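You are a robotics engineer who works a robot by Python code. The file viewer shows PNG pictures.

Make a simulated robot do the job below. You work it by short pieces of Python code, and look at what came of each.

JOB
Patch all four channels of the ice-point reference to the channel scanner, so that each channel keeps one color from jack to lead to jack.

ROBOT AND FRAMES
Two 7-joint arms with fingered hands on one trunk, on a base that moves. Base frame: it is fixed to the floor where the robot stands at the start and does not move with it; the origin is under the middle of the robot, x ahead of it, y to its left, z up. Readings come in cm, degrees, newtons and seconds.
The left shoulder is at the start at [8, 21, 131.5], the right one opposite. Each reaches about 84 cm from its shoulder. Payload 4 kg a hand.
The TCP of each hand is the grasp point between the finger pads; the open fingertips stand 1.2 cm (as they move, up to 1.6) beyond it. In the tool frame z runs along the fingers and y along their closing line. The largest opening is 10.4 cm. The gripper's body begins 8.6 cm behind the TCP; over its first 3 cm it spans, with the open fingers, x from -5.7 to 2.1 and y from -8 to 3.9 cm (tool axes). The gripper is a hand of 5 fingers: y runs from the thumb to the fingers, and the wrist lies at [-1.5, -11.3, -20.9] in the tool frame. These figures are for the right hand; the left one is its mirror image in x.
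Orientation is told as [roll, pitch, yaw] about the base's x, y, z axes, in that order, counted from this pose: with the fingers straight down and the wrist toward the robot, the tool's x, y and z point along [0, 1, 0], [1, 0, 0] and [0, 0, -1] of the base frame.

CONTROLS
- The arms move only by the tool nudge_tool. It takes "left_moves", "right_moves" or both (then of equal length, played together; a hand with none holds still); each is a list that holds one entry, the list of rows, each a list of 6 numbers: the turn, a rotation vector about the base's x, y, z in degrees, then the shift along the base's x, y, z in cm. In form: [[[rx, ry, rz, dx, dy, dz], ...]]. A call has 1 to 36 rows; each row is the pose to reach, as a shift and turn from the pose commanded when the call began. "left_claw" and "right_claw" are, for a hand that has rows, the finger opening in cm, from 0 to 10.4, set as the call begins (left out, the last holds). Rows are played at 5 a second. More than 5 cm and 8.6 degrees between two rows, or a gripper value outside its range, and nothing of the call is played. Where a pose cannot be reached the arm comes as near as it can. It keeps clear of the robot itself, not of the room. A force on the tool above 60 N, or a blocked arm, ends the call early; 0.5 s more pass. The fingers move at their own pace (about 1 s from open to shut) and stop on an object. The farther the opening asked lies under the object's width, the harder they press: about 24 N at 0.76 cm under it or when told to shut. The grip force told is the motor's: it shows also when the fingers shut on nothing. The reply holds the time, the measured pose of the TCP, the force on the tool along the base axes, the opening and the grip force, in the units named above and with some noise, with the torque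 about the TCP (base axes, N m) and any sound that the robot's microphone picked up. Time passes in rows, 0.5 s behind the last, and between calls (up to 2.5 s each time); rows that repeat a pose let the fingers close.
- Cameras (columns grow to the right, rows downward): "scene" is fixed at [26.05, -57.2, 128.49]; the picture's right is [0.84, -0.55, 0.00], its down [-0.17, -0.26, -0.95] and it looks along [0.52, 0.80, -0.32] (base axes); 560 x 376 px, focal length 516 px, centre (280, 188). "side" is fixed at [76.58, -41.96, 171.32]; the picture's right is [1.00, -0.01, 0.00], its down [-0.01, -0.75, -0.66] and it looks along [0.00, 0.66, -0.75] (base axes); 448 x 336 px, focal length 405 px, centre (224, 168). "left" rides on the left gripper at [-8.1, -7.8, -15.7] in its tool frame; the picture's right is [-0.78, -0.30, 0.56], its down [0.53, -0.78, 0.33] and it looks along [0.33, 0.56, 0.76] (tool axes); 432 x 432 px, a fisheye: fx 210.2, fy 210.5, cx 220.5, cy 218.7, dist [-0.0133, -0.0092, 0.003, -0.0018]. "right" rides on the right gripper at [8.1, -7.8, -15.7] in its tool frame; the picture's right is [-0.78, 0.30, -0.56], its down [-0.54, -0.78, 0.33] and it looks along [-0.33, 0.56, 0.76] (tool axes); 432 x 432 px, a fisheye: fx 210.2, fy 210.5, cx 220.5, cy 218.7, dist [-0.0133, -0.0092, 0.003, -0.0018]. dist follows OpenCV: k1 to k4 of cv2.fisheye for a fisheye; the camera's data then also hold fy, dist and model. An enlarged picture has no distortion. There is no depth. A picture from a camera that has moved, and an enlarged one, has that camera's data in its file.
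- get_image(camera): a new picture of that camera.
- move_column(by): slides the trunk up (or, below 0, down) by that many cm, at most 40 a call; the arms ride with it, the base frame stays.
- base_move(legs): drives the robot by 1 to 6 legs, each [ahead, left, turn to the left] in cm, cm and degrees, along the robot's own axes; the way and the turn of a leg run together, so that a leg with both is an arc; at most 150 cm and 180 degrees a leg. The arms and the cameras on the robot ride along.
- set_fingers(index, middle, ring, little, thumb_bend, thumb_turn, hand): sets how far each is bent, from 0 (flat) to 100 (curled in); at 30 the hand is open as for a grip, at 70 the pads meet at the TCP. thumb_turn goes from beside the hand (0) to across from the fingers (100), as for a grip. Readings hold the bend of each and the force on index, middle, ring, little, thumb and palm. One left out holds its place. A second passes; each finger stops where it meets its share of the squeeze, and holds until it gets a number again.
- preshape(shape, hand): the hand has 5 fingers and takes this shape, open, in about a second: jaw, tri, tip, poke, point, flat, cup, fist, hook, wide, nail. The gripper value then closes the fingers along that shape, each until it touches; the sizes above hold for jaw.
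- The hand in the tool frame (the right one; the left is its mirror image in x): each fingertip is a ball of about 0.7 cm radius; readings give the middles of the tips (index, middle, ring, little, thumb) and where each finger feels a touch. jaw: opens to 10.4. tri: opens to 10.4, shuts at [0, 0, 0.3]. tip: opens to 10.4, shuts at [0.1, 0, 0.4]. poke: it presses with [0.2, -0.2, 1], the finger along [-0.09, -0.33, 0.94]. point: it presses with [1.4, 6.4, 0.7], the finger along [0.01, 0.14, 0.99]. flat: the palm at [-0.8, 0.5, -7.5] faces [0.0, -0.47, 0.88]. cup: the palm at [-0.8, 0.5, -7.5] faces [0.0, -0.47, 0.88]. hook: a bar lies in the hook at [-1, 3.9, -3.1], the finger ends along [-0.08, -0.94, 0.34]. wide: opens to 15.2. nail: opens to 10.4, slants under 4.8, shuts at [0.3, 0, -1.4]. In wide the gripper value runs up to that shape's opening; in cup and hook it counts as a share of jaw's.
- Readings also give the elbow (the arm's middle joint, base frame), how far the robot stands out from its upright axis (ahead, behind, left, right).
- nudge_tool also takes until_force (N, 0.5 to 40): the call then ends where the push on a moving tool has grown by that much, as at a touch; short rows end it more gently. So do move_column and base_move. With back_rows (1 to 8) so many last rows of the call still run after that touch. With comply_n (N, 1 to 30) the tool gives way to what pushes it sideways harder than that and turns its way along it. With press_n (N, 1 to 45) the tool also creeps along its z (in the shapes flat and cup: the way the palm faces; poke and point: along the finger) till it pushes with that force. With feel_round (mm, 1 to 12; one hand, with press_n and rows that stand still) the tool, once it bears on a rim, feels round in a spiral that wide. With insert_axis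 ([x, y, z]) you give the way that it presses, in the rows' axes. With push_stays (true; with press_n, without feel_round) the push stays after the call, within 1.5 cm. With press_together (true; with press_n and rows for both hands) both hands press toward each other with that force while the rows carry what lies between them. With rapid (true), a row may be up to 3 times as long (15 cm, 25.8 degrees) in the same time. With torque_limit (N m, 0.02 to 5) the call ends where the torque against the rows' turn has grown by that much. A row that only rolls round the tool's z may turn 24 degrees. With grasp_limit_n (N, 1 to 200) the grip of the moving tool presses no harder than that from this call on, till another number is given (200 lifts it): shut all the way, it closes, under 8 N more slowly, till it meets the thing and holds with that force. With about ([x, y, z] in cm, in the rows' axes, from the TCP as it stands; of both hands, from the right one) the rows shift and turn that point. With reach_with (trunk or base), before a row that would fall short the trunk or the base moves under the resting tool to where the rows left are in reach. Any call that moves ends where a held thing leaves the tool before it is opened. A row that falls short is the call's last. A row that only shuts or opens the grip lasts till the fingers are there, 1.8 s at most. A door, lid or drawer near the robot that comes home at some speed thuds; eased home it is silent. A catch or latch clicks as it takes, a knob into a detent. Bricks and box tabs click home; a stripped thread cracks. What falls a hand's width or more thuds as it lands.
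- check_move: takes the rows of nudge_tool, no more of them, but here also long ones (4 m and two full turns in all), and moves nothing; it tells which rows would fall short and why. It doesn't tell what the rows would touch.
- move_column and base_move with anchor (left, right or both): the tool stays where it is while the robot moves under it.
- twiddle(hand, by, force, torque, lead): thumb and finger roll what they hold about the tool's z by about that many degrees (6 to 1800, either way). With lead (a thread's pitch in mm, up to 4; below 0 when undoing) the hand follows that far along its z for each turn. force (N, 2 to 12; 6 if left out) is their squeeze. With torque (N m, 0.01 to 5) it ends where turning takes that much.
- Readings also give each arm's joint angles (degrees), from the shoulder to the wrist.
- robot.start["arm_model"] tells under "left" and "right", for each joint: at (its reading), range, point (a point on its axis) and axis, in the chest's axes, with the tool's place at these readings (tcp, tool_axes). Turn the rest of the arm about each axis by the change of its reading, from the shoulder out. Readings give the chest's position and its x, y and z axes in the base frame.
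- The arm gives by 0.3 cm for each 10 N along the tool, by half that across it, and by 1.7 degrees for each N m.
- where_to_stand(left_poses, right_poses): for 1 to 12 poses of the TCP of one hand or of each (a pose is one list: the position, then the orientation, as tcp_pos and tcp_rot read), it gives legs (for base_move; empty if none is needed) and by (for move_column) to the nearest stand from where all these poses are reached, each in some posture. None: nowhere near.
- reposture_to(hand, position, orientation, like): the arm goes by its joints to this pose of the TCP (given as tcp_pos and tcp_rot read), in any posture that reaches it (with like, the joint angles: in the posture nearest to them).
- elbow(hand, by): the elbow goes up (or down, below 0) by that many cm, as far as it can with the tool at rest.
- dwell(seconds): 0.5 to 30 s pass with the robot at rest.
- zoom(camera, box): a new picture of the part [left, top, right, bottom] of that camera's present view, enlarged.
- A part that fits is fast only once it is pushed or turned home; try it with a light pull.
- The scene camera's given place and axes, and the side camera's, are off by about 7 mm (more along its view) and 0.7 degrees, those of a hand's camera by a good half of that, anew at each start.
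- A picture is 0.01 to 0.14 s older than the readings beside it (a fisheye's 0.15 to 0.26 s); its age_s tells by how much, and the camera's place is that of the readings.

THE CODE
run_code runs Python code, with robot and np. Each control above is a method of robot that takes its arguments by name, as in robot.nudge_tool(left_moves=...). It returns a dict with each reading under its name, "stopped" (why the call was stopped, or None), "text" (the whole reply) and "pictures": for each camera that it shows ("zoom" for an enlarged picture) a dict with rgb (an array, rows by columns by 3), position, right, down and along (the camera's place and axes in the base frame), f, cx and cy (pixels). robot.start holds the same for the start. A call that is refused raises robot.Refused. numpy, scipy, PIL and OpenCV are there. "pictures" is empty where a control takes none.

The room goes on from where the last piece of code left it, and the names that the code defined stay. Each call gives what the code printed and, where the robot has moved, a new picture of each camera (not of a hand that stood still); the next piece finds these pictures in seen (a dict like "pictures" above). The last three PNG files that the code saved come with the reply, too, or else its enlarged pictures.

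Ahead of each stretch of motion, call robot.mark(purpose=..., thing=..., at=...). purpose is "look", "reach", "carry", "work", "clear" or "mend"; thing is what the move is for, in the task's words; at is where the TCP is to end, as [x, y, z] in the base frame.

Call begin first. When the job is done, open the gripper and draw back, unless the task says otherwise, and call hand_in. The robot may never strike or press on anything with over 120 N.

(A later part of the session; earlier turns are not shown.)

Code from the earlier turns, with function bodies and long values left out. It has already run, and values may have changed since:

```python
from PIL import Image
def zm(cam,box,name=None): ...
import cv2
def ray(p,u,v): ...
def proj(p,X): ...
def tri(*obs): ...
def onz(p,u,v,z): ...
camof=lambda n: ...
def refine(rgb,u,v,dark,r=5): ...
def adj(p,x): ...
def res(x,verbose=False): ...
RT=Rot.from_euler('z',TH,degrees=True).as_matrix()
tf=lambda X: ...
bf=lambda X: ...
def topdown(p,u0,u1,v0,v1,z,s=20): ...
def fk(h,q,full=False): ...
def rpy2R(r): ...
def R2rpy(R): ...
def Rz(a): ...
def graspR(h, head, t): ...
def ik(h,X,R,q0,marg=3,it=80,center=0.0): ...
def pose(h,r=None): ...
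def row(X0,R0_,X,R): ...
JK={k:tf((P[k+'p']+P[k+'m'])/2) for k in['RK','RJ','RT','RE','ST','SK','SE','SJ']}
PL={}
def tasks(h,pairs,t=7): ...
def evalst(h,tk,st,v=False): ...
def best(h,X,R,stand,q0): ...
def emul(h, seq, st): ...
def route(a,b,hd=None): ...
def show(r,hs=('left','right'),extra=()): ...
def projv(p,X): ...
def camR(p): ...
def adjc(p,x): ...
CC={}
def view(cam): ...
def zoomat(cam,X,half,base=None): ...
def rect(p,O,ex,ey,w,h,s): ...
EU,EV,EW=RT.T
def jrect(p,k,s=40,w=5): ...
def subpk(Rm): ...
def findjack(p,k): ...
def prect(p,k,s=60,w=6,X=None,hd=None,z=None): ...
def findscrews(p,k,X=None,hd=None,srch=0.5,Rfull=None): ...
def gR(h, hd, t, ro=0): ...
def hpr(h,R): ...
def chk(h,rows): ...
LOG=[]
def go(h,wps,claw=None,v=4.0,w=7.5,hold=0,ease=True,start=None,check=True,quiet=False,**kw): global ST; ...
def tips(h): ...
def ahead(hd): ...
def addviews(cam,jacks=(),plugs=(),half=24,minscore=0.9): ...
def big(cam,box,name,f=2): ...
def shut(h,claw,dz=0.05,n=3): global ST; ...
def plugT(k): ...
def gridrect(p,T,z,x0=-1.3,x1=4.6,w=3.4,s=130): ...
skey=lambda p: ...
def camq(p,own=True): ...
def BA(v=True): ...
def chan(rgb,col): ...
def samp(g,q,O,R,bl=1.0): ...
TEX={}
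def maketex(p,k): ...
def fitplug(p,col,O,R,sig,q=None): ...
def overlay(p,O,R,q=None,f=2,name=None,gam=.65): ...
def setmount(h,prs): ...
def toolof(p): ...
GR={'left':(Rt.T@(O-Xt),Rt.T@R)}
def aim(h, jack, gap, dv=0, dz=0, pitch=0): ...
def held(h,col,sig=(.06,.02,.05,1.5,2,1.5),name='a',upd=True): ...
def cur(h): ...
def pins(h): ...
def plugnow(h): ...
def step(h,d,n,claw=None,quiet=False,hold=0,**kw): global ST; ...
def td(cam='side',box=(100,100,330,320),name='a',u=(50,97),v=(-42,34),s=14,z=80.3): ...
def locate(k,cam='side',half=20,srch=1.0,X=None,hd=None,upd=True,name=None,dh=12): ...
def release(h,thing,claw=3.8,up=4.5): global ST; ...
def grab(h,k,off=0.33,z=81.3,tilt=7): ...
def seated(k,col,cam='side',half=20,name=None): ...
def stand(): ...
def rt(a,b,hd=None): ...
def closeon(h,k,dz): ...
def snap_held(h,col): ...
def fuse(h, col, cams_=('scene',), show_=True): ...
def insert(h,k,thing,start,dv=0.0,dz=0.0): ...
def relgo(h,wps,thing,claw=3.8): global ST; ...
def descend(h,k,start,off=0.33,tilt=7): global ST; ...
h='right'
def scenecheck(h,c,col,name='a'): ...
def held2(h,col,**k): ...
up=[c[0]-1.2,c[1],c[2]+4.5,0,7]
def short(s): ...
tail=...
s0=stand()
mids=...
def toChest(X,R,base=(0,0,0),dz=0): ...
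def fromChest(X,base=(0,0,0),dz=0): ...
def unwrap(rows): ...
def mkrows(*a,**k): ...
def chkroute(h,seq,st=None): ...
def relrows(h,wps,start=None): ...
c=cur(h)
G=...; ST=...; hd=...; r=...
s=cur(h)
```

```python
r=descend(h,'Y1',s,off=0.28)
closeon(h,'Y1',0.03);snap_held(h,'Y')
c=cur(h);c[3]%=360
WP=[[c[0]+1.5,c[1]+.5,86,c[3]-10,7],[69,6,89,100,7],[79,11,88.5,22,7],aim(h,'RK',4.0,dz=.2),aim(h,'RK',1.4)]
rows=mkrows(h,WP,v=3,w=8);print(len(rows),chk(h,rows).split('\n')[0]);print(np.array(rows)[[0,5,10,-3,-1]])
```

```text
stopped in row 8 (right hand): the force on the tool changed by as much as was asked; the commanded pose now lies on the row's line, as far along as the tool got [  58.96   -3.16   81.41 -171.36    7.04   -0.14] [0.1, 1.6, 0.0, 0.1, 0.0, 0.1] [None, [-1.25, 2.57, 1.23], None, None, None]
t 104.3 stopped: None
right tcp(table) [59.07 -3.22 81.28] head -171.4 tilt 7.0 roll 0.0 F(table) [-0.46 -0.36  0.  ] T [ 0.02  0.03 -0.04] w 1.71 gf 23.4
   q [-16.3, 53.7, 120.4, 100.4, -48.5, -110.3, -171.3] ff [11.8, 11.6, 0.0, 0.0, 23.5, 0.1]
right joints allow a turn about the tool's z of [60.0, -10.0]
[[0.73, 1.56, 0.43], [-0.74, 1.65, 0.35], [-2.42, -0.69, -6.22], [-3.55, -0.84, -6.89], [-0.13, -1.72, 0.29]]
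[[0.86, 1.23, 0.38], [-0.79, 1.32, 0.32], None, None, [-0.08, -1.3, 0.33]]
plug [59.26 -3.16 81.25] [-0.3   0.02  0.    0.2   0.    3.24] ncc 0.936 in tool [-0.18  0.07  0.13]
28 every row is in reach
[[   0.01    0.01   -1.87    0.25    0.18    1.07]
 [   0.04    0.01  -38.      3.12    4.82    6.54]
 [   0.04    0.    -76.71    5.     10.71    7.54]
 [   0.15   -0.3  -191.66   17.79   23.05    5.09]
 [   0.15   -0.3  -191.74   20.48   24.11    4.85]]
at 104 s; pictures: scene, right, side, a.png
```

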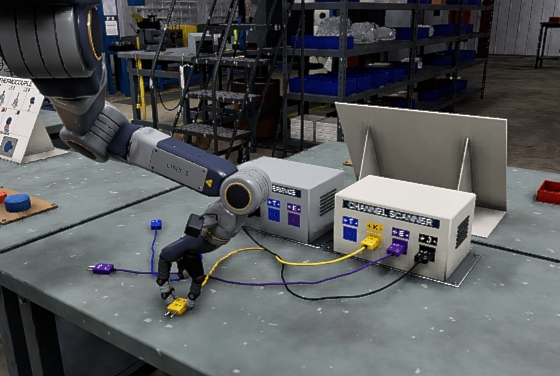

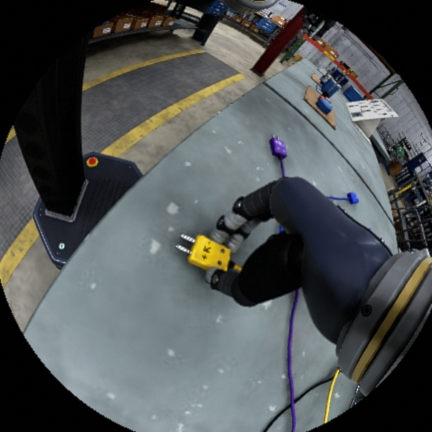

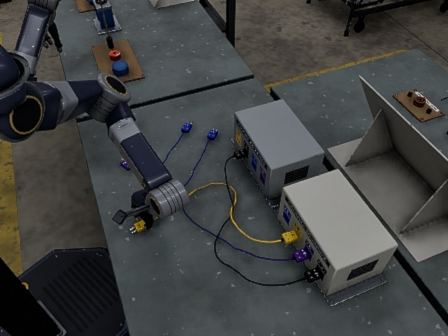

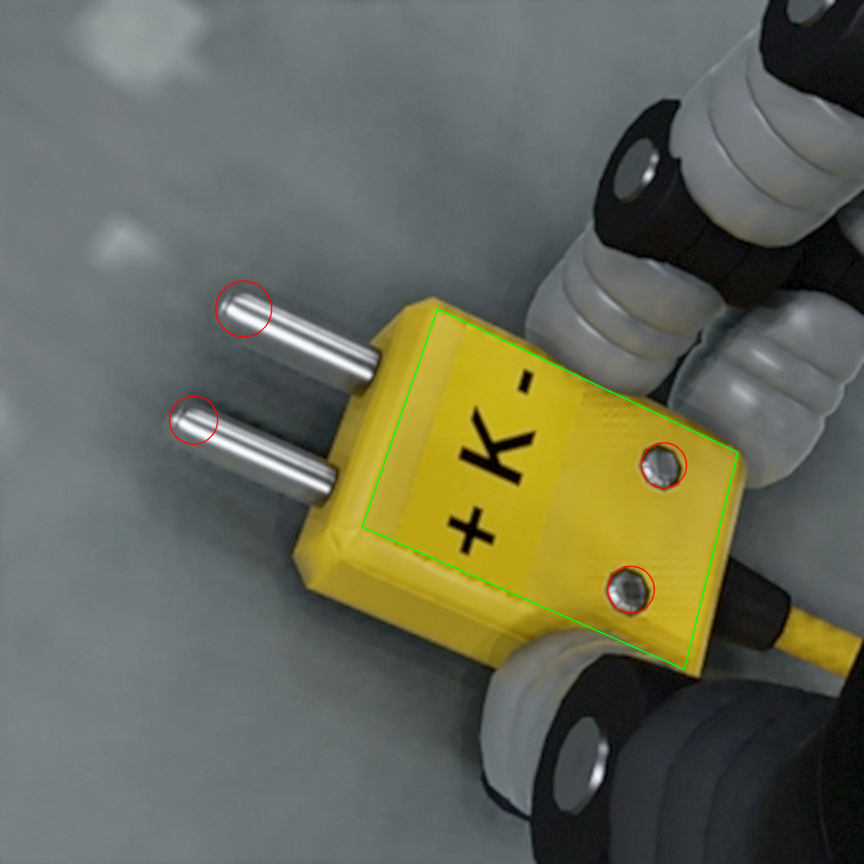

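```python
robot.mark(purpose='carry',thing='yellow lead, plug for the ice-point reference',at=list(bf(aim(h,'RK',-1.5)[:3])))
r=go(h,WP,v=3,w=8,hold=1)
held2(h,'Y');c=fuse(h,'Y',('scene','side'));print(JK['RK'],aim(h,'RK',1.4));scenecheck(h,c,'Y',name='c')
```

```text
29 rows
t 110.4 stopped: None
right tcp(table) [86.91 11.74 86.32] head -3.2 tilt 6.9 roll 0.1 F(table) [-0.56  0.76 -0.1 ] T [-0.01  0.01  0.  ] w 1.71 gf 24.1
   q [-26.7, 81.9, 125.6, 47.4, 29.1, 67.0, -56.6] ff [12.3, 10.9, 0.0, 0.1, 23.2, 0.1]
right joints allow a turn about the tool's z of [250.0, -280.0]
plug change [ 0.02  0.    0.01  0.01  0.01 -3.08] ncc 0.812 tips at [90.96 11.45 85.48] hpr [-3.2  -0.16  0.08]
scene score 83 sep 1.2 off [ 0.12 -0.1   0.06] True
side score 2 sep 1.08 off [-0.86  0.39  0.05] False
tool [87.07 11.64 86.35 -3.34  6.85 -0.1 ] cam-only [87.   11.73 86.27] pins [91.03 11.36 85.56]
[92.37 11.6  85.47] [86.99 11.66 86.25 -0.13  7.01 -0.17]
at 110 s; pictures: scene, right, side, a.png, b.png, c.png
```

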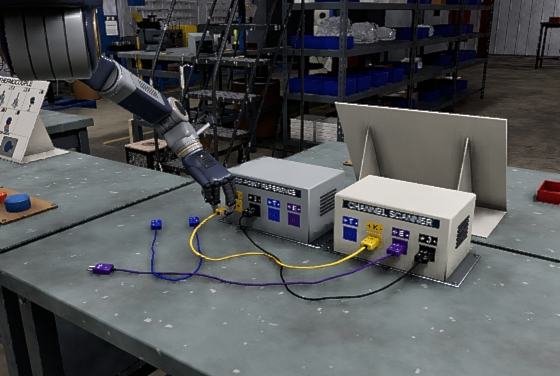

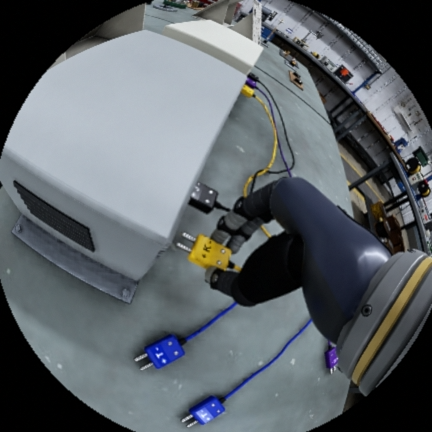

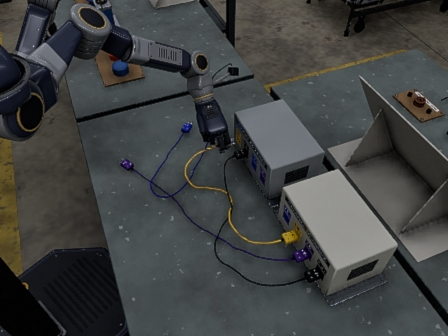

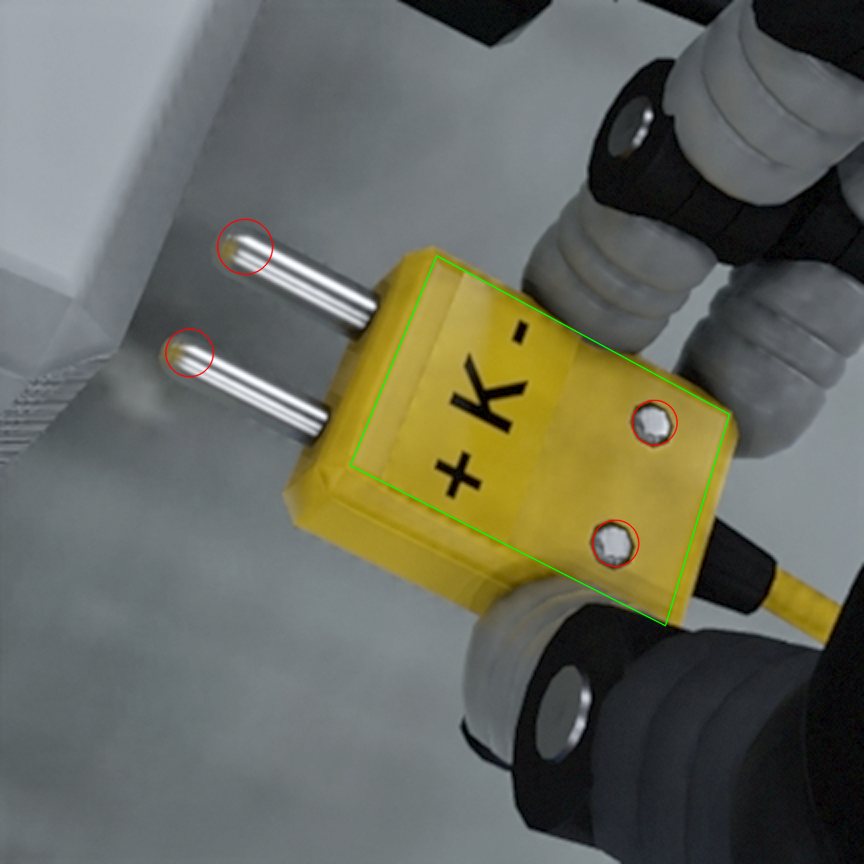

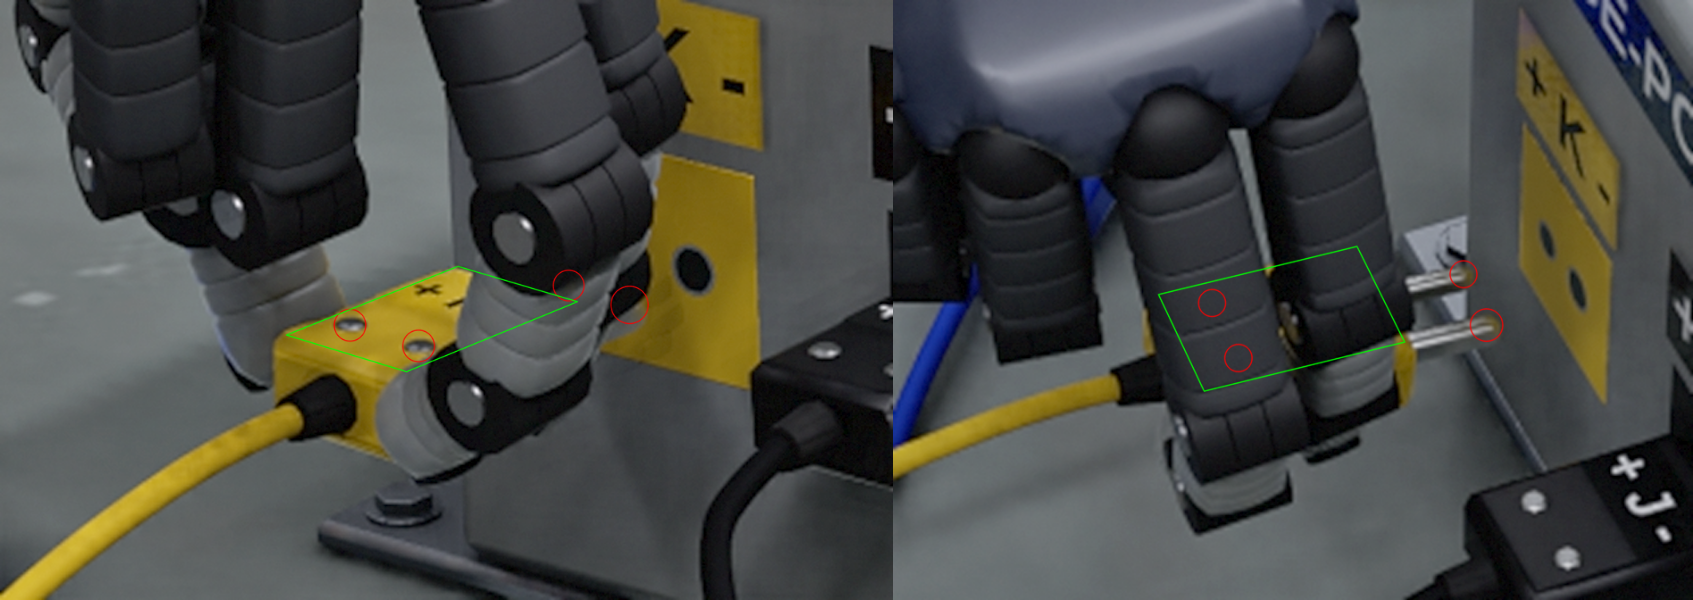

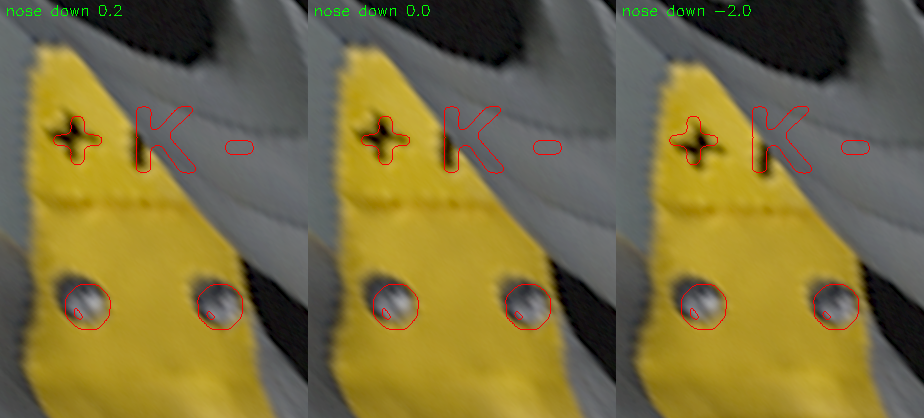

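```python
def insert(h,k,thing,start,dv=0.0,dz=0.0):
    global ST
    robot.mark(purpose='work',thing=thing,at=list(bf(aim(h,k,-1.5)[:3])))
    r=go(h,[aim(h,k,0.45,dv,dz),aim(h,k,-0.8,dv,dz)],v=0.24,w=1.2,ease=False,until_force=6,start=start)
    if r is None:return
    d=pins(h)-JK[k];print('pins - jack',d)
    if d[0]<0.35:print('NOT IN');return
    L_=1.55 if not r['stopped'] else min(1.8,2.3-d[0]);n=7
    rows=[[0,0,-2.0*(i+1)/n]+[float(x) for x in bf([L_*(i+1)/n,0.08*(i+1)/n,0])] for i in range(n)]
    r=robot.nudge_tool(**{h+'_moves':[rows]},until_force=19);ST={**ST,**r};LOG.append(r);show(r,(h,));print('pins - jack',pins(h)-JK[k])
    O=bf(JK[k]+[-2.62,0,.63]);overlay(zoomat('scene',O+EU,20),O,RT,name='b',f=2);return r
r=insert(h,'RK','yellow lead, plug into the ice-point reference',c,dv=0.02,dz=0.03)
td();
```

```text
9 rows
t 112.8 stopped: stopped in row 9 (right hand): the force on the tool changed by as much as was asked; the commanded pose now lies on the row's line, as far along as the tool got
right tcp(table) [88.38 11.75 86.15] head -0.4 tilt 6.5 roll 0.5 F(table) [-3.17 -0.14  0.2 ] T [ 0.02  0.01 -0.01] w 1.72 gf 23.2
   q [-24.6, 80.6, 124.7, 43.3, 28.3, 67.5, -58.2] ff [11.8, 10.4, 0.0, 0.0, 22.1, 0.0]
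right joints allow a turn about the tool's z of [40.0, -250.0]
stopped in row 9 (right hand) the force on the tool changed by as much as was asked; the commanded pose now lies on the row's line, as far along as the tool got
pins - jack [-0.02  0.03 -0.23]
NOT IN
at 113 s; pictures: scene, right, side, a.png
```

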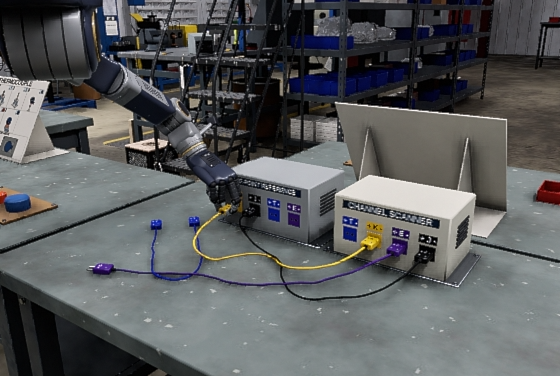

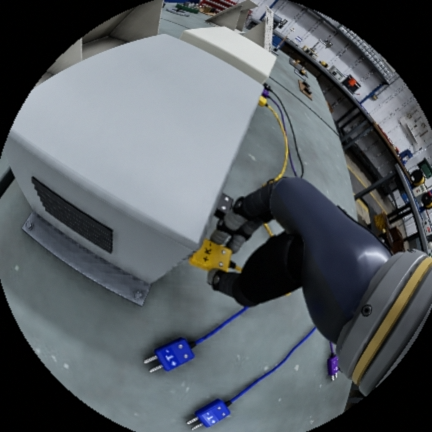

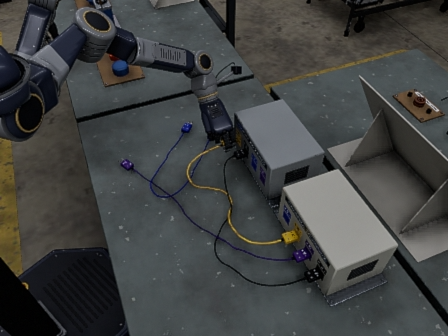

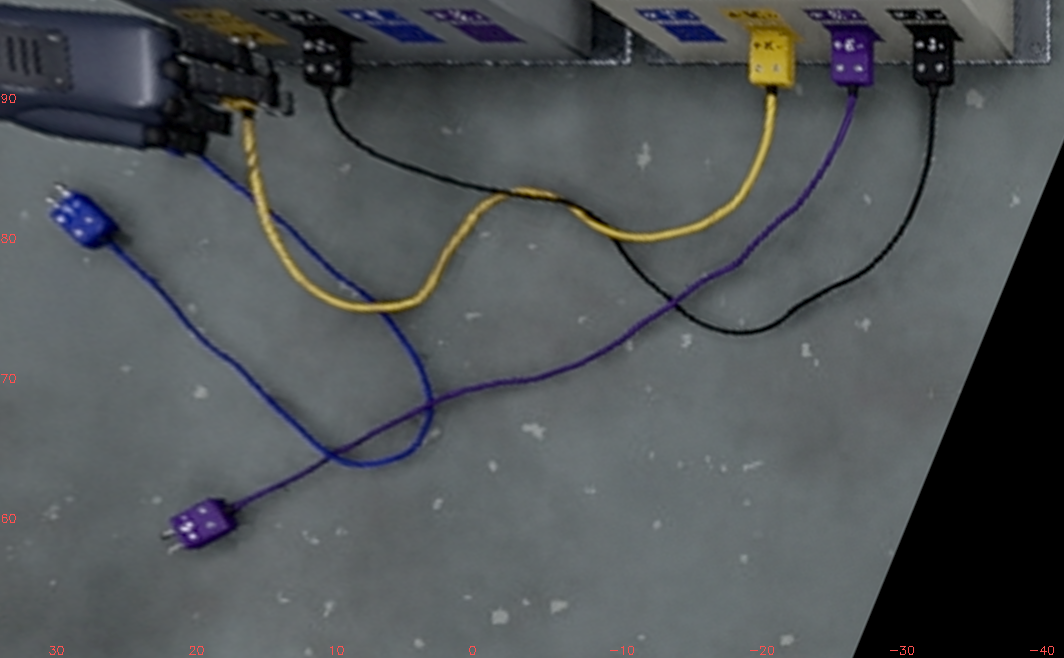

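```python
O,R=plugnow(h);print(cur(h),aim(h,'RK',0))
q1=zoomat('side',bf(JK['RK']+[-1,0,0]),12);overlay(q1,bf(JK['RK']+[-4.13,0,.63]),RT,name='a',f=2)
q3=zoomat('scene',bf(JK['RK']+[-2,0,0]),18);overlay(q3,bf(JK['RK']+[-4.13,0,.63]),RT,name='b',f=2)
held2(h,'Y',name='c',upd=False);print(r['right_touch'])
```

```text
[88.38 11.73 86.05 -0.44  6.6  -0.63] [88.39 11.66 86.25 -0.13  7.01 -0.17]
plug change [-0.16  0.06  0.   -0.01 -0.01  4.94] ncc 0.783 tips at [92.17 12.05 85.25] hpr [ 4.58 -0.44 -0.42]
Traceback (most recent call last):
  File "code79", line 5, in <module>
    held2(h,'Y',name='c',upd=False);print(r['right_touch'])
                                          ~^^^^^^^^^^^^^^^
TypeError: 'NoneType' object is not subscriptable
at 113 s; pictures: a.png, b.png, c.png
```

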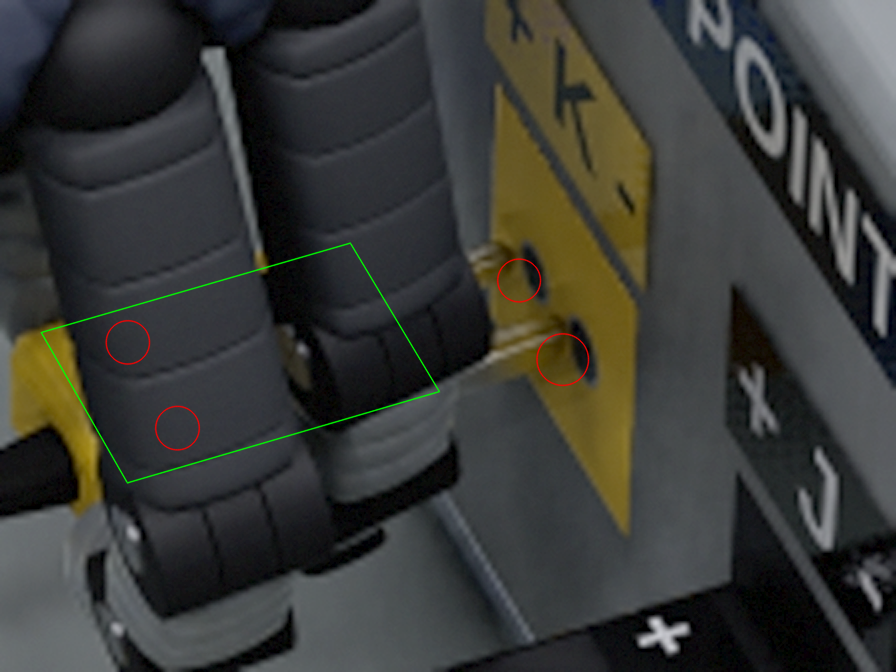

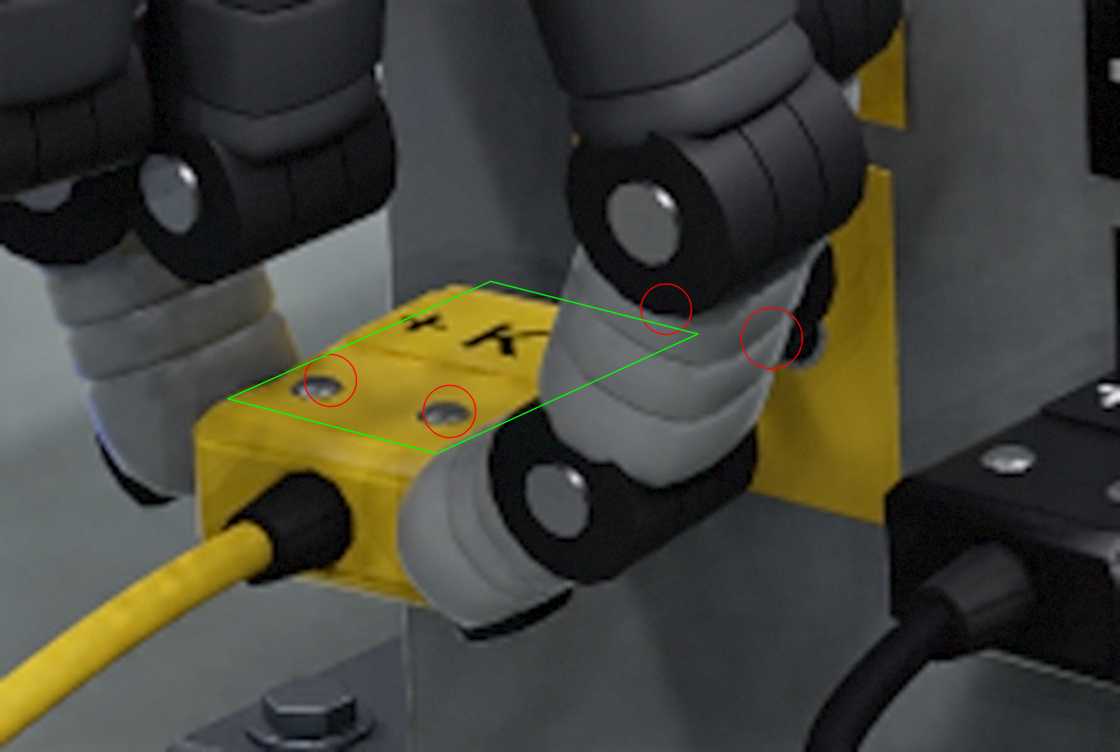

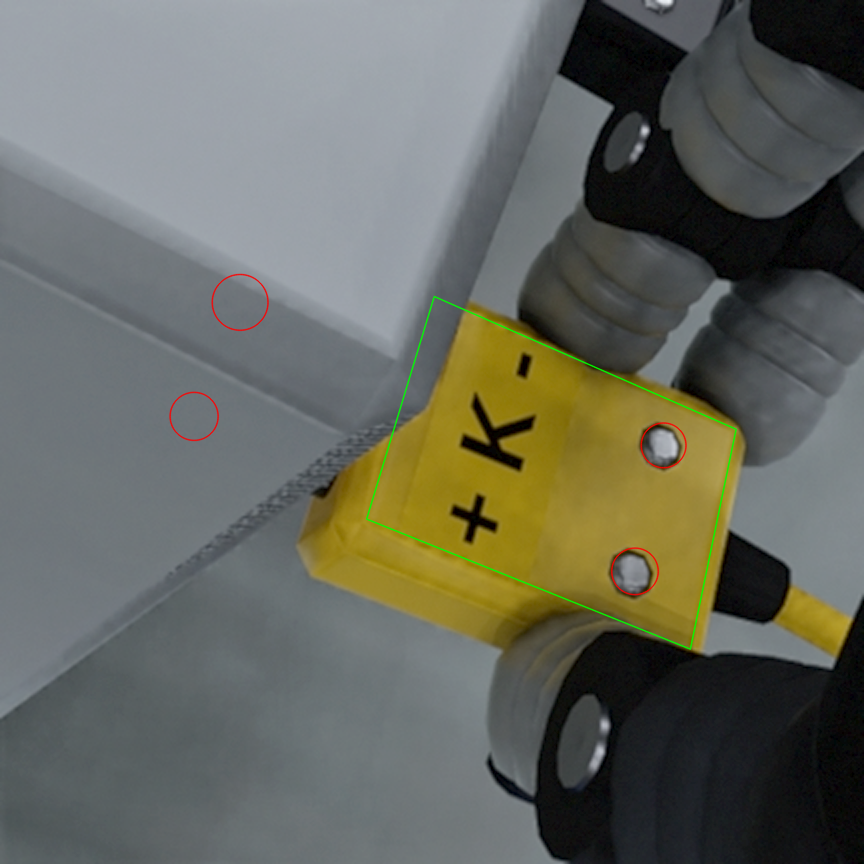

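```python
robot.mark(purpose='mend',thing='yellow lead, pins missed the holes',at=list(bf(cur(h)[:3]+[-.45,-.1,.05])))
r=step(h,[-.5,-.1,.05],2,hold=1)
held2(h,'Y',name='c');c=fuse(h,'Y',('scene',));print(JK['RK'],aim(h,'RK',.4))
t,Rg=GR[h];Rt=gR(h,*c[3:]);O=bf(c[:3])+Rt@t;R=Rt@Rg
q1=zoomat('side',bf(JK['RK']+[-1,0,0]),12);overlay(q1,O,R,name='a',f=2)
qq=adjc(q1,CC['side']);B=bf(JK['RK']);print('px per cm u,v,z',[2*(projv(qq,B+e)-projv(qq,B)) for e in(EU,EV,EW)],'holes',[2*projv(qq,B+EV*y) for y in(.555,-.555)])
```

```text
t 114.2 stopped: None
right tcp(table) [88.02 11.64 86.23] head -0.0 tilt 7.0 roll 0.2 F(table) [ 0.37  0.39 -0.2 ] T [ 0.03 -0.   -0.01] w 1.72 gf 22.6
   q [-26.0, 81.4, 125.0, 46.5, 28.6, 65.3, -59.0] ff [12.2, 9.4, 0.0, 0.0, 21.9, 0.1]
right joints allow a turn about the tool's z of [50.0, -260.0]
plug change [-0.11  0.07  0.01 -0.01 -0.01  4.47] ncc 0.851 tips at [91.78 11.9  85.46] hpr [ 4.6  -0.02 -0.17]
scene score 81 sep 1.18 off [ 0.16 -0.12  0.1 ] True
tool [88.12 11.49 86.32  0.02  6.99 -0.33] cam-only [87.93 11.57 86.24] pins [91.98 11.83 85.55]
[92.37 11.6  85.47] [88.1  11.58 86.24 -4.59  7.   -0.17]
px per cm u,v,z [array([ 98.26, -28.69]), array([-42.69, -69.81]), array([  2.75, -76.85])] holes [array([538.9 , 274.83]), array([586.53, 352.72])]
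at 114 s; pictures: scene, right, side, c.png, b.png, a.png
```

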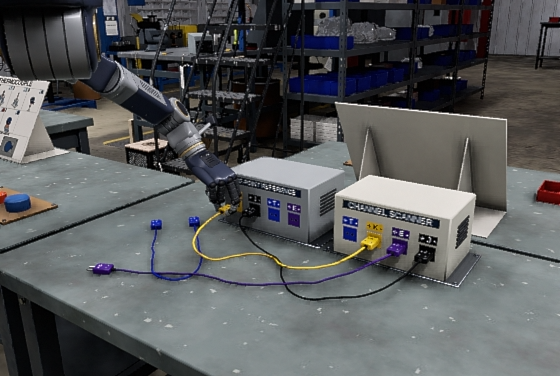

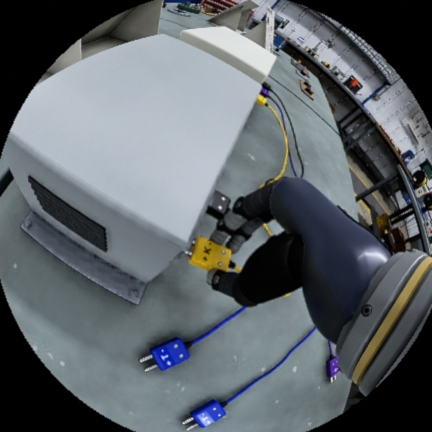

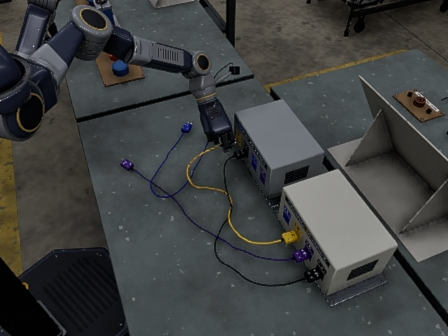

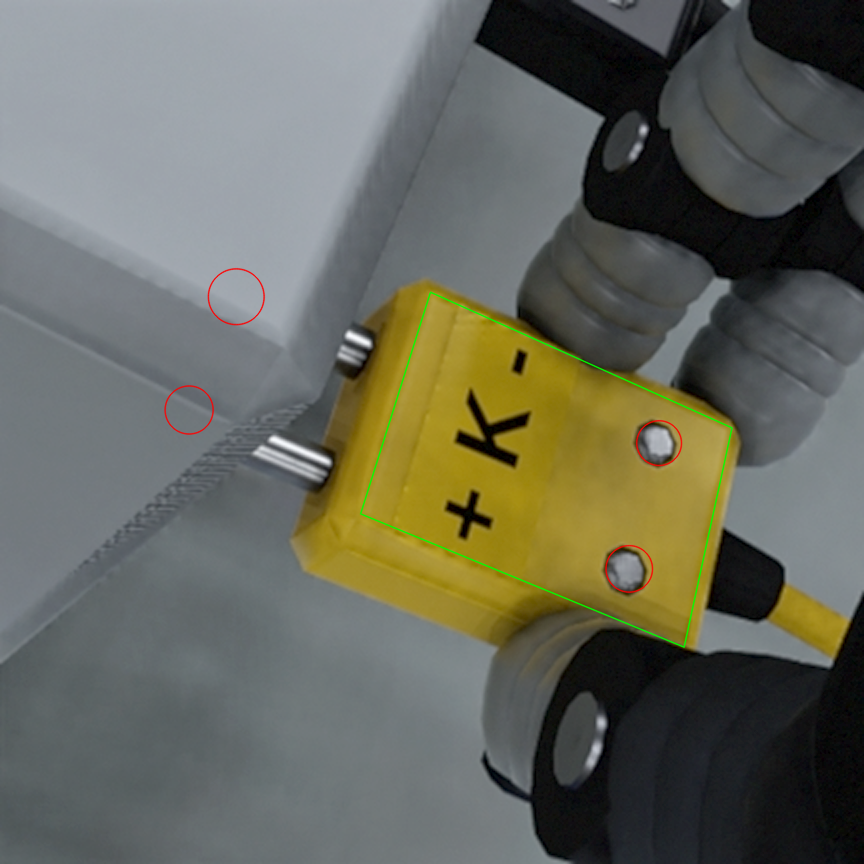

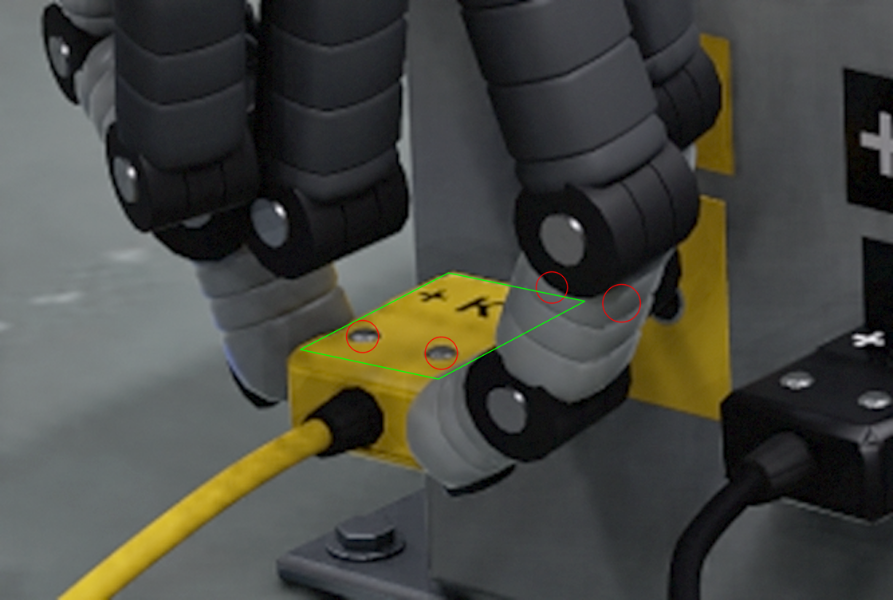

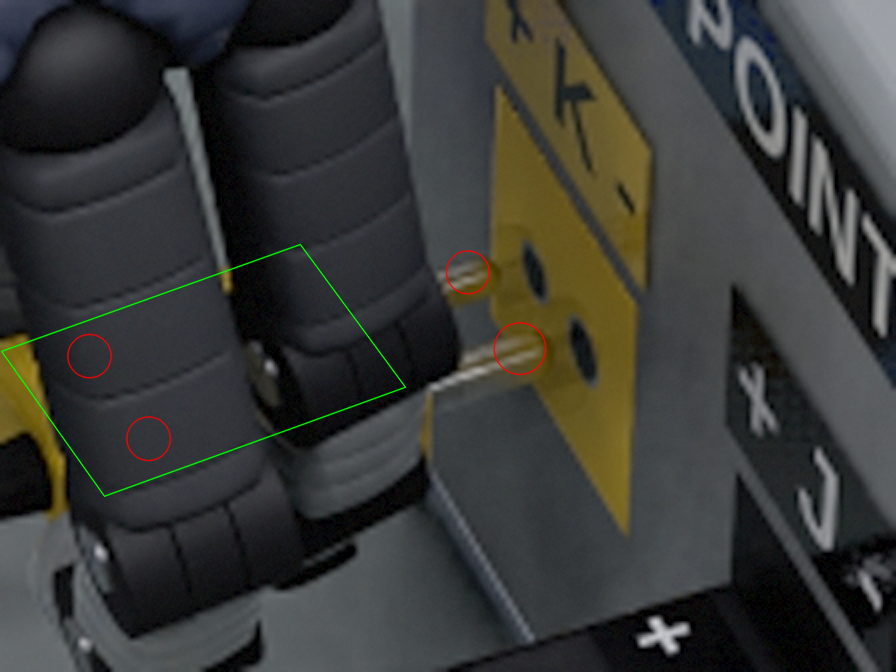

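```python
scenecheck(h,c,'Y',name='c')
def control(k,col,name):
    O=bf(JK[k]+[-2.62,0,.63]);p=zoomat('scene',O+EU,16);o,Xs,s=findscrews(p,col,tf(O),0);O=(Xs[0]+Xs[1])/2
    im=rect(p,O+RT@[.9,0,-.03],-EV,-EU,2.8,3.8,110);im=(255*(im/255.)**.6).astype('u1').copy()
    T_=cv2.resize(TEX[col][1.0].astype('f4'),None,fx=2.75,fy=2.75,interpolation=cv2.INTER_CUBIC)*(-1 if col=='Y' else 1)
    cs,_=cv2.findContours((T_>1.0).astype('u1'),cv2.RETR_LIST,cv2.CHAIN_APPROX_NONE);cv2.drawContours(im,cs,-1,(255,0,0),1,offset=(43,48));return im
Image.fromarray(np.hstack([np.array(Image.open('c.png')),control('SK','Y','x')])).save('c.png')
acc=[zoomat('side',bf(JK['RK']+[-1,0,0]),12)['rgb'].astype('f4') for _ in range(4)];im=np.mean(acc,0)[105:215,200:320]
im=cv2.resize(im,None,fx=8,fy=8,interpolation=cv2.INTER_CUBIC);im=np.clip((im-im.min())/(np.percentile(im,99.5)-im.min()),0,1)**.8*255;im=im.astype('u1')
for x,rr in(([3.93,.555,-.63],.2),([3.89,-.555,-.63],.24)):
    W=O+R@x;cc=(projv(qq,W)-[200,105])*8;cv2.circle(im,tuple(cc.astype(int)),int(rr*8*qq['f']/((W-qq['position'])@qq['along'])),(255,0,0),1);print(cc)
for y in(.555,-.555):
    cc=(projv(qq,B+EV*y)-[200,105])*8;cv2.drawMarker(im,tuple(cc.astype(int)),(0,255,0),0,14,1);print(cc)
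Image.fromarray(im).save('a.png')
```

```text
[271.89 249.91]
[480.36 554.86]
[555.58 259.33]
[746.1  570.88]
at 114 s; pictures: c.png, a.png
```

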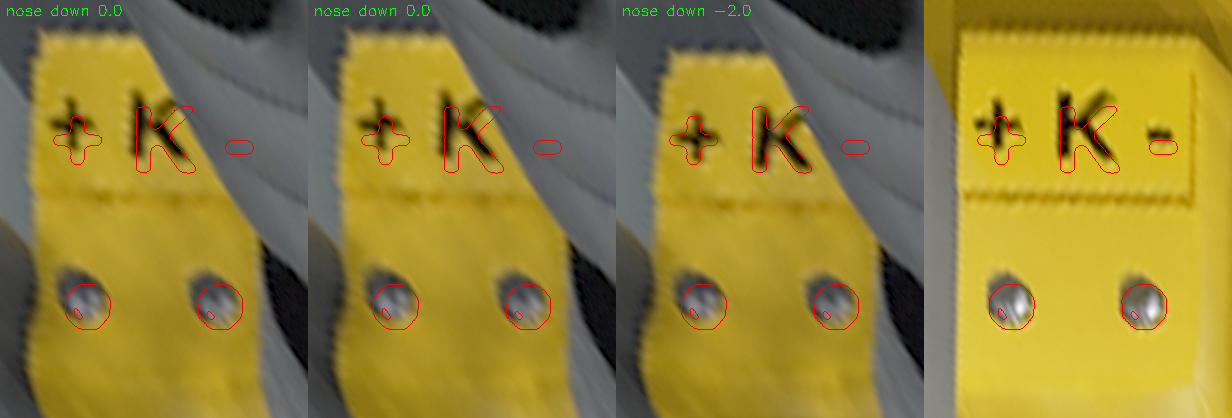

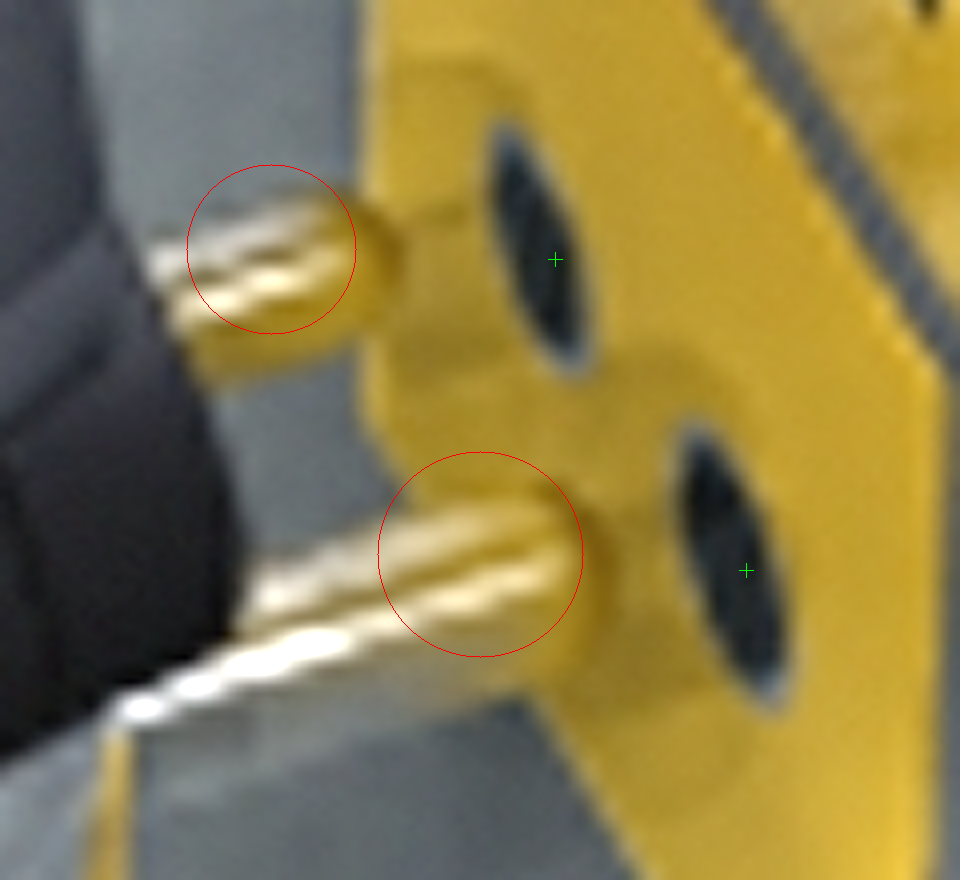

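```python
c2=c.copy();c2[:3]+=[.10,-.10,-.05]
a=aim(h,'RK',0.3,dv=-0.02);a[3]+=0.4
r=go(h,[a],start=c2,v=.3,w=2,ease=False,hold=1)
def tipview(h,k,name='a'):
    B=bf(JK[k]);ps=[zoomat('side',bf(JK[k]+[-1,0,0]),12) for _ in range(4)];qq=adjc(ps[0],CC['side']);c0=(projv(qq,B)-[80,52]).astype(int)
    im=np.mean([p_['rgb'].astype('f4') for p_ in ps],0)[c0[1]:c0[1]+110,c0[0]:c0[0]+120]
    im=cv2.resize(im,None,fx=8,fy=8,interpolation=cv2.INTER_CUBIC);im=(np.clip((im-im.min())/(np.percentile(im,99.5)-im.min()),0,1)**.8*255).astype('u1')
    for y in(.555,-.555):
        cc=(projv(qq,B+EV*y)-c0)*8;cv2.drawMarker(im,tuple(cc.astype(int)),(0,255,0),0,14,1);c1=(projv(qq,B+EV*y-EU*1.5)-c0)*8;cv2.line(im,tuple(cc.astype(int)),tuple(c1.astype(int)),(0,255,0),1);print(cc)
    print('px per cm u,v,z',[8*(projv(qq,B+e)-projv(qq,B)) for e in(EU,EV,EW)]);Image.fromarray(im).save(name+'.png')
held2(h,'Y',name='c');c=fuse(h,'Y',('scene',));print(JK['RK']);tipview(h,'RK')
```

```text
4 rows
t 115.4 stopped: None
right tcp(table) [87.97 11.77 86.01] head -4.2 tilt 7.1 roll 0.1 F(table) [-1.1   0.76  0.1 ] T [-0.    0.02 -0.02] w 1.71 gf 22.7
   q [-24.4, 80.6, 124.6, 42.6, 29.2, 69.6, -55.0] ff [12.3, 9.0, 0.0, 0.0, 21.8, 0.0]
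right joints allow a turn about the tool's z of [50.0, -260.0]
plug change [ 0.08  0.03  0.01 -0.01 -0.01 -2.87] ncc 0.839 tips at [91.86 11.58 85.33] hpr [-2.68  0.08 -0.1 ]
scene score 80 sep 1.17 off [ 0.17 -0.07  0.2 ] True
tool [88.09 11.68 86.24 -4.37  7.06 -0.25] cam-only [87.91 11.72 86.09] pins [92.04 11.53 85.48]
[92.37 11.6  85.47]
[547.58 267.33]
[738.1  578.88]
px per cm u,v,z [array([ 393.05, -114.75]), array([-170.77, -279.26]), array([  11.  , -307.41])]
at 116 s; pictures: scene, right, side, c.png, b.png, a.png
```

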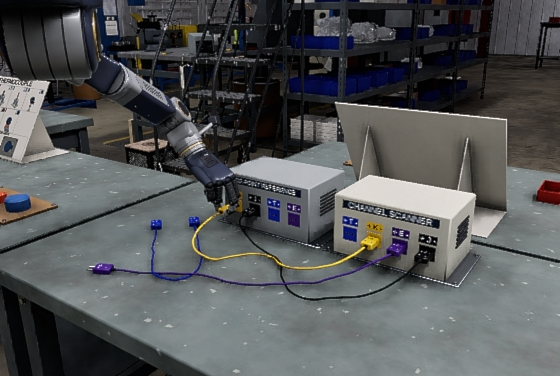

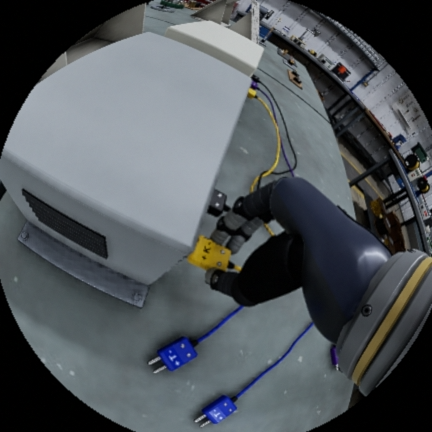

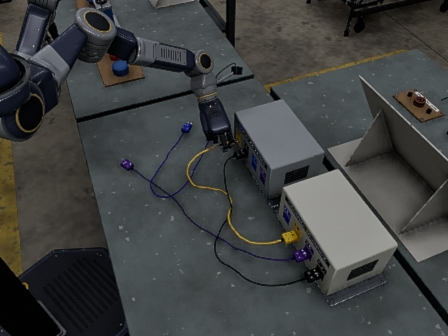

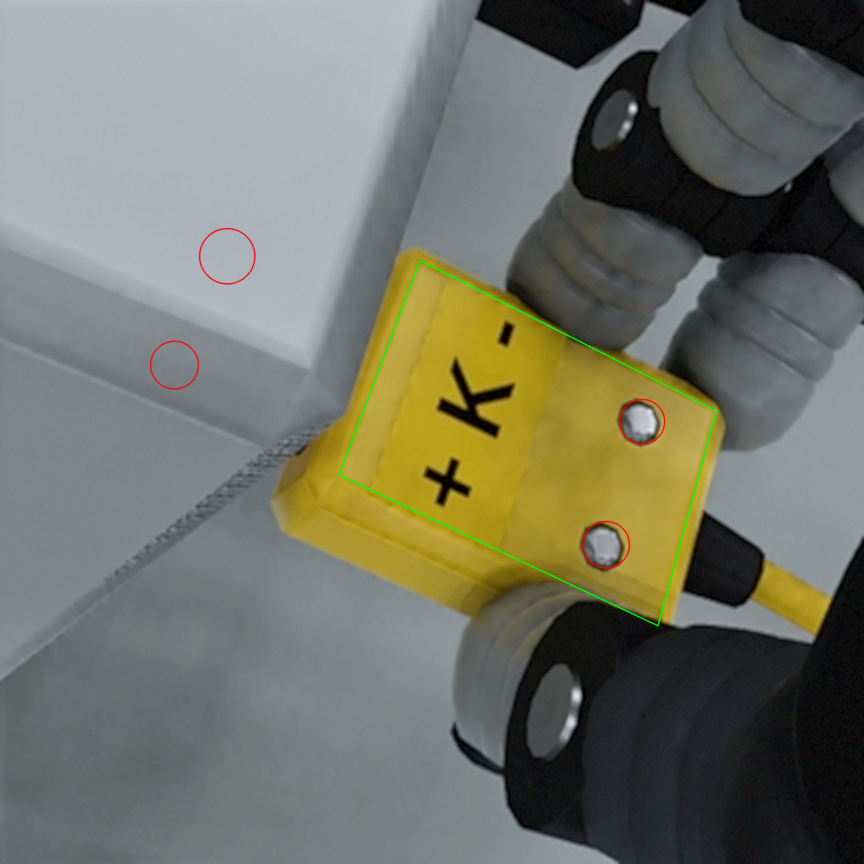

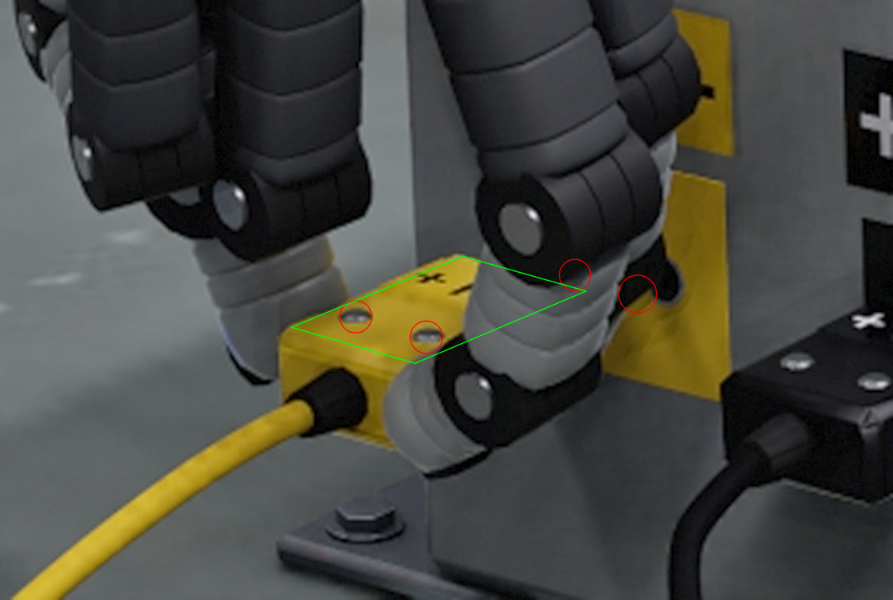

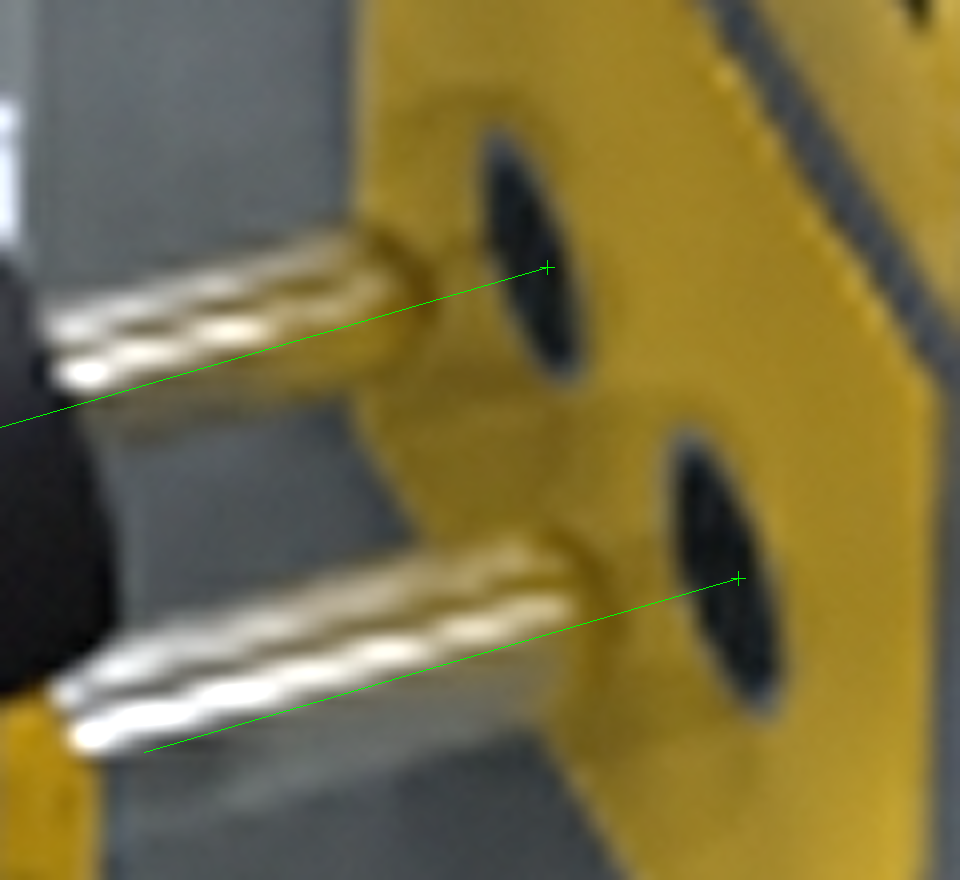

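```python
robot.mark(purpose='work',thing='yellow lead, plug into the ice-point reference',at=list(bf(aim(h,'RK',-1.5)[:3])))
u0=(cur(h)[0]+tf(pose(h,ST)[0])[0])/2
r=step(h,[1.15,0,0],6,until_force=6)
adv=(cur(h)[0]+tf(pose(h,ST)[0])[0])/2-u0;print('advanced',adv)
tipview(h,'RK');O=bf(JK['RK']+[-2.62,0,.63]);overlay(zoomat('scene',O+EU,20),O,RT,name='b',f=2);
```

```text
t 117.2 stopped: None
right tcp(table) [89.   11.66 86.08] head -4.4 tilt 7.0 roll 0.3 F(table) [-4.   -1.43  0.1 ] T [-0.    0.02 -0.04] w 1.7 gf 22.2
   q [-21.9, 79.7, 124.0, 38.5, 28.8, 71.5, -54.7] ff [12.0, 10.4, 0.1, 0.0, 20.8, 0.0]
right joints allow a turn about the tool's z of [30.0, -250.0]
advanced 1.070164621921009
[547.58 267.33]
[738.1  578.88]
px per cm u,v,z [array([ 393.05, -114.75]), array([-170.77, -279.26]), array([  11.  , -307.41])]
at 117 s; pictures: scene, right, side, a.png, b.png
```

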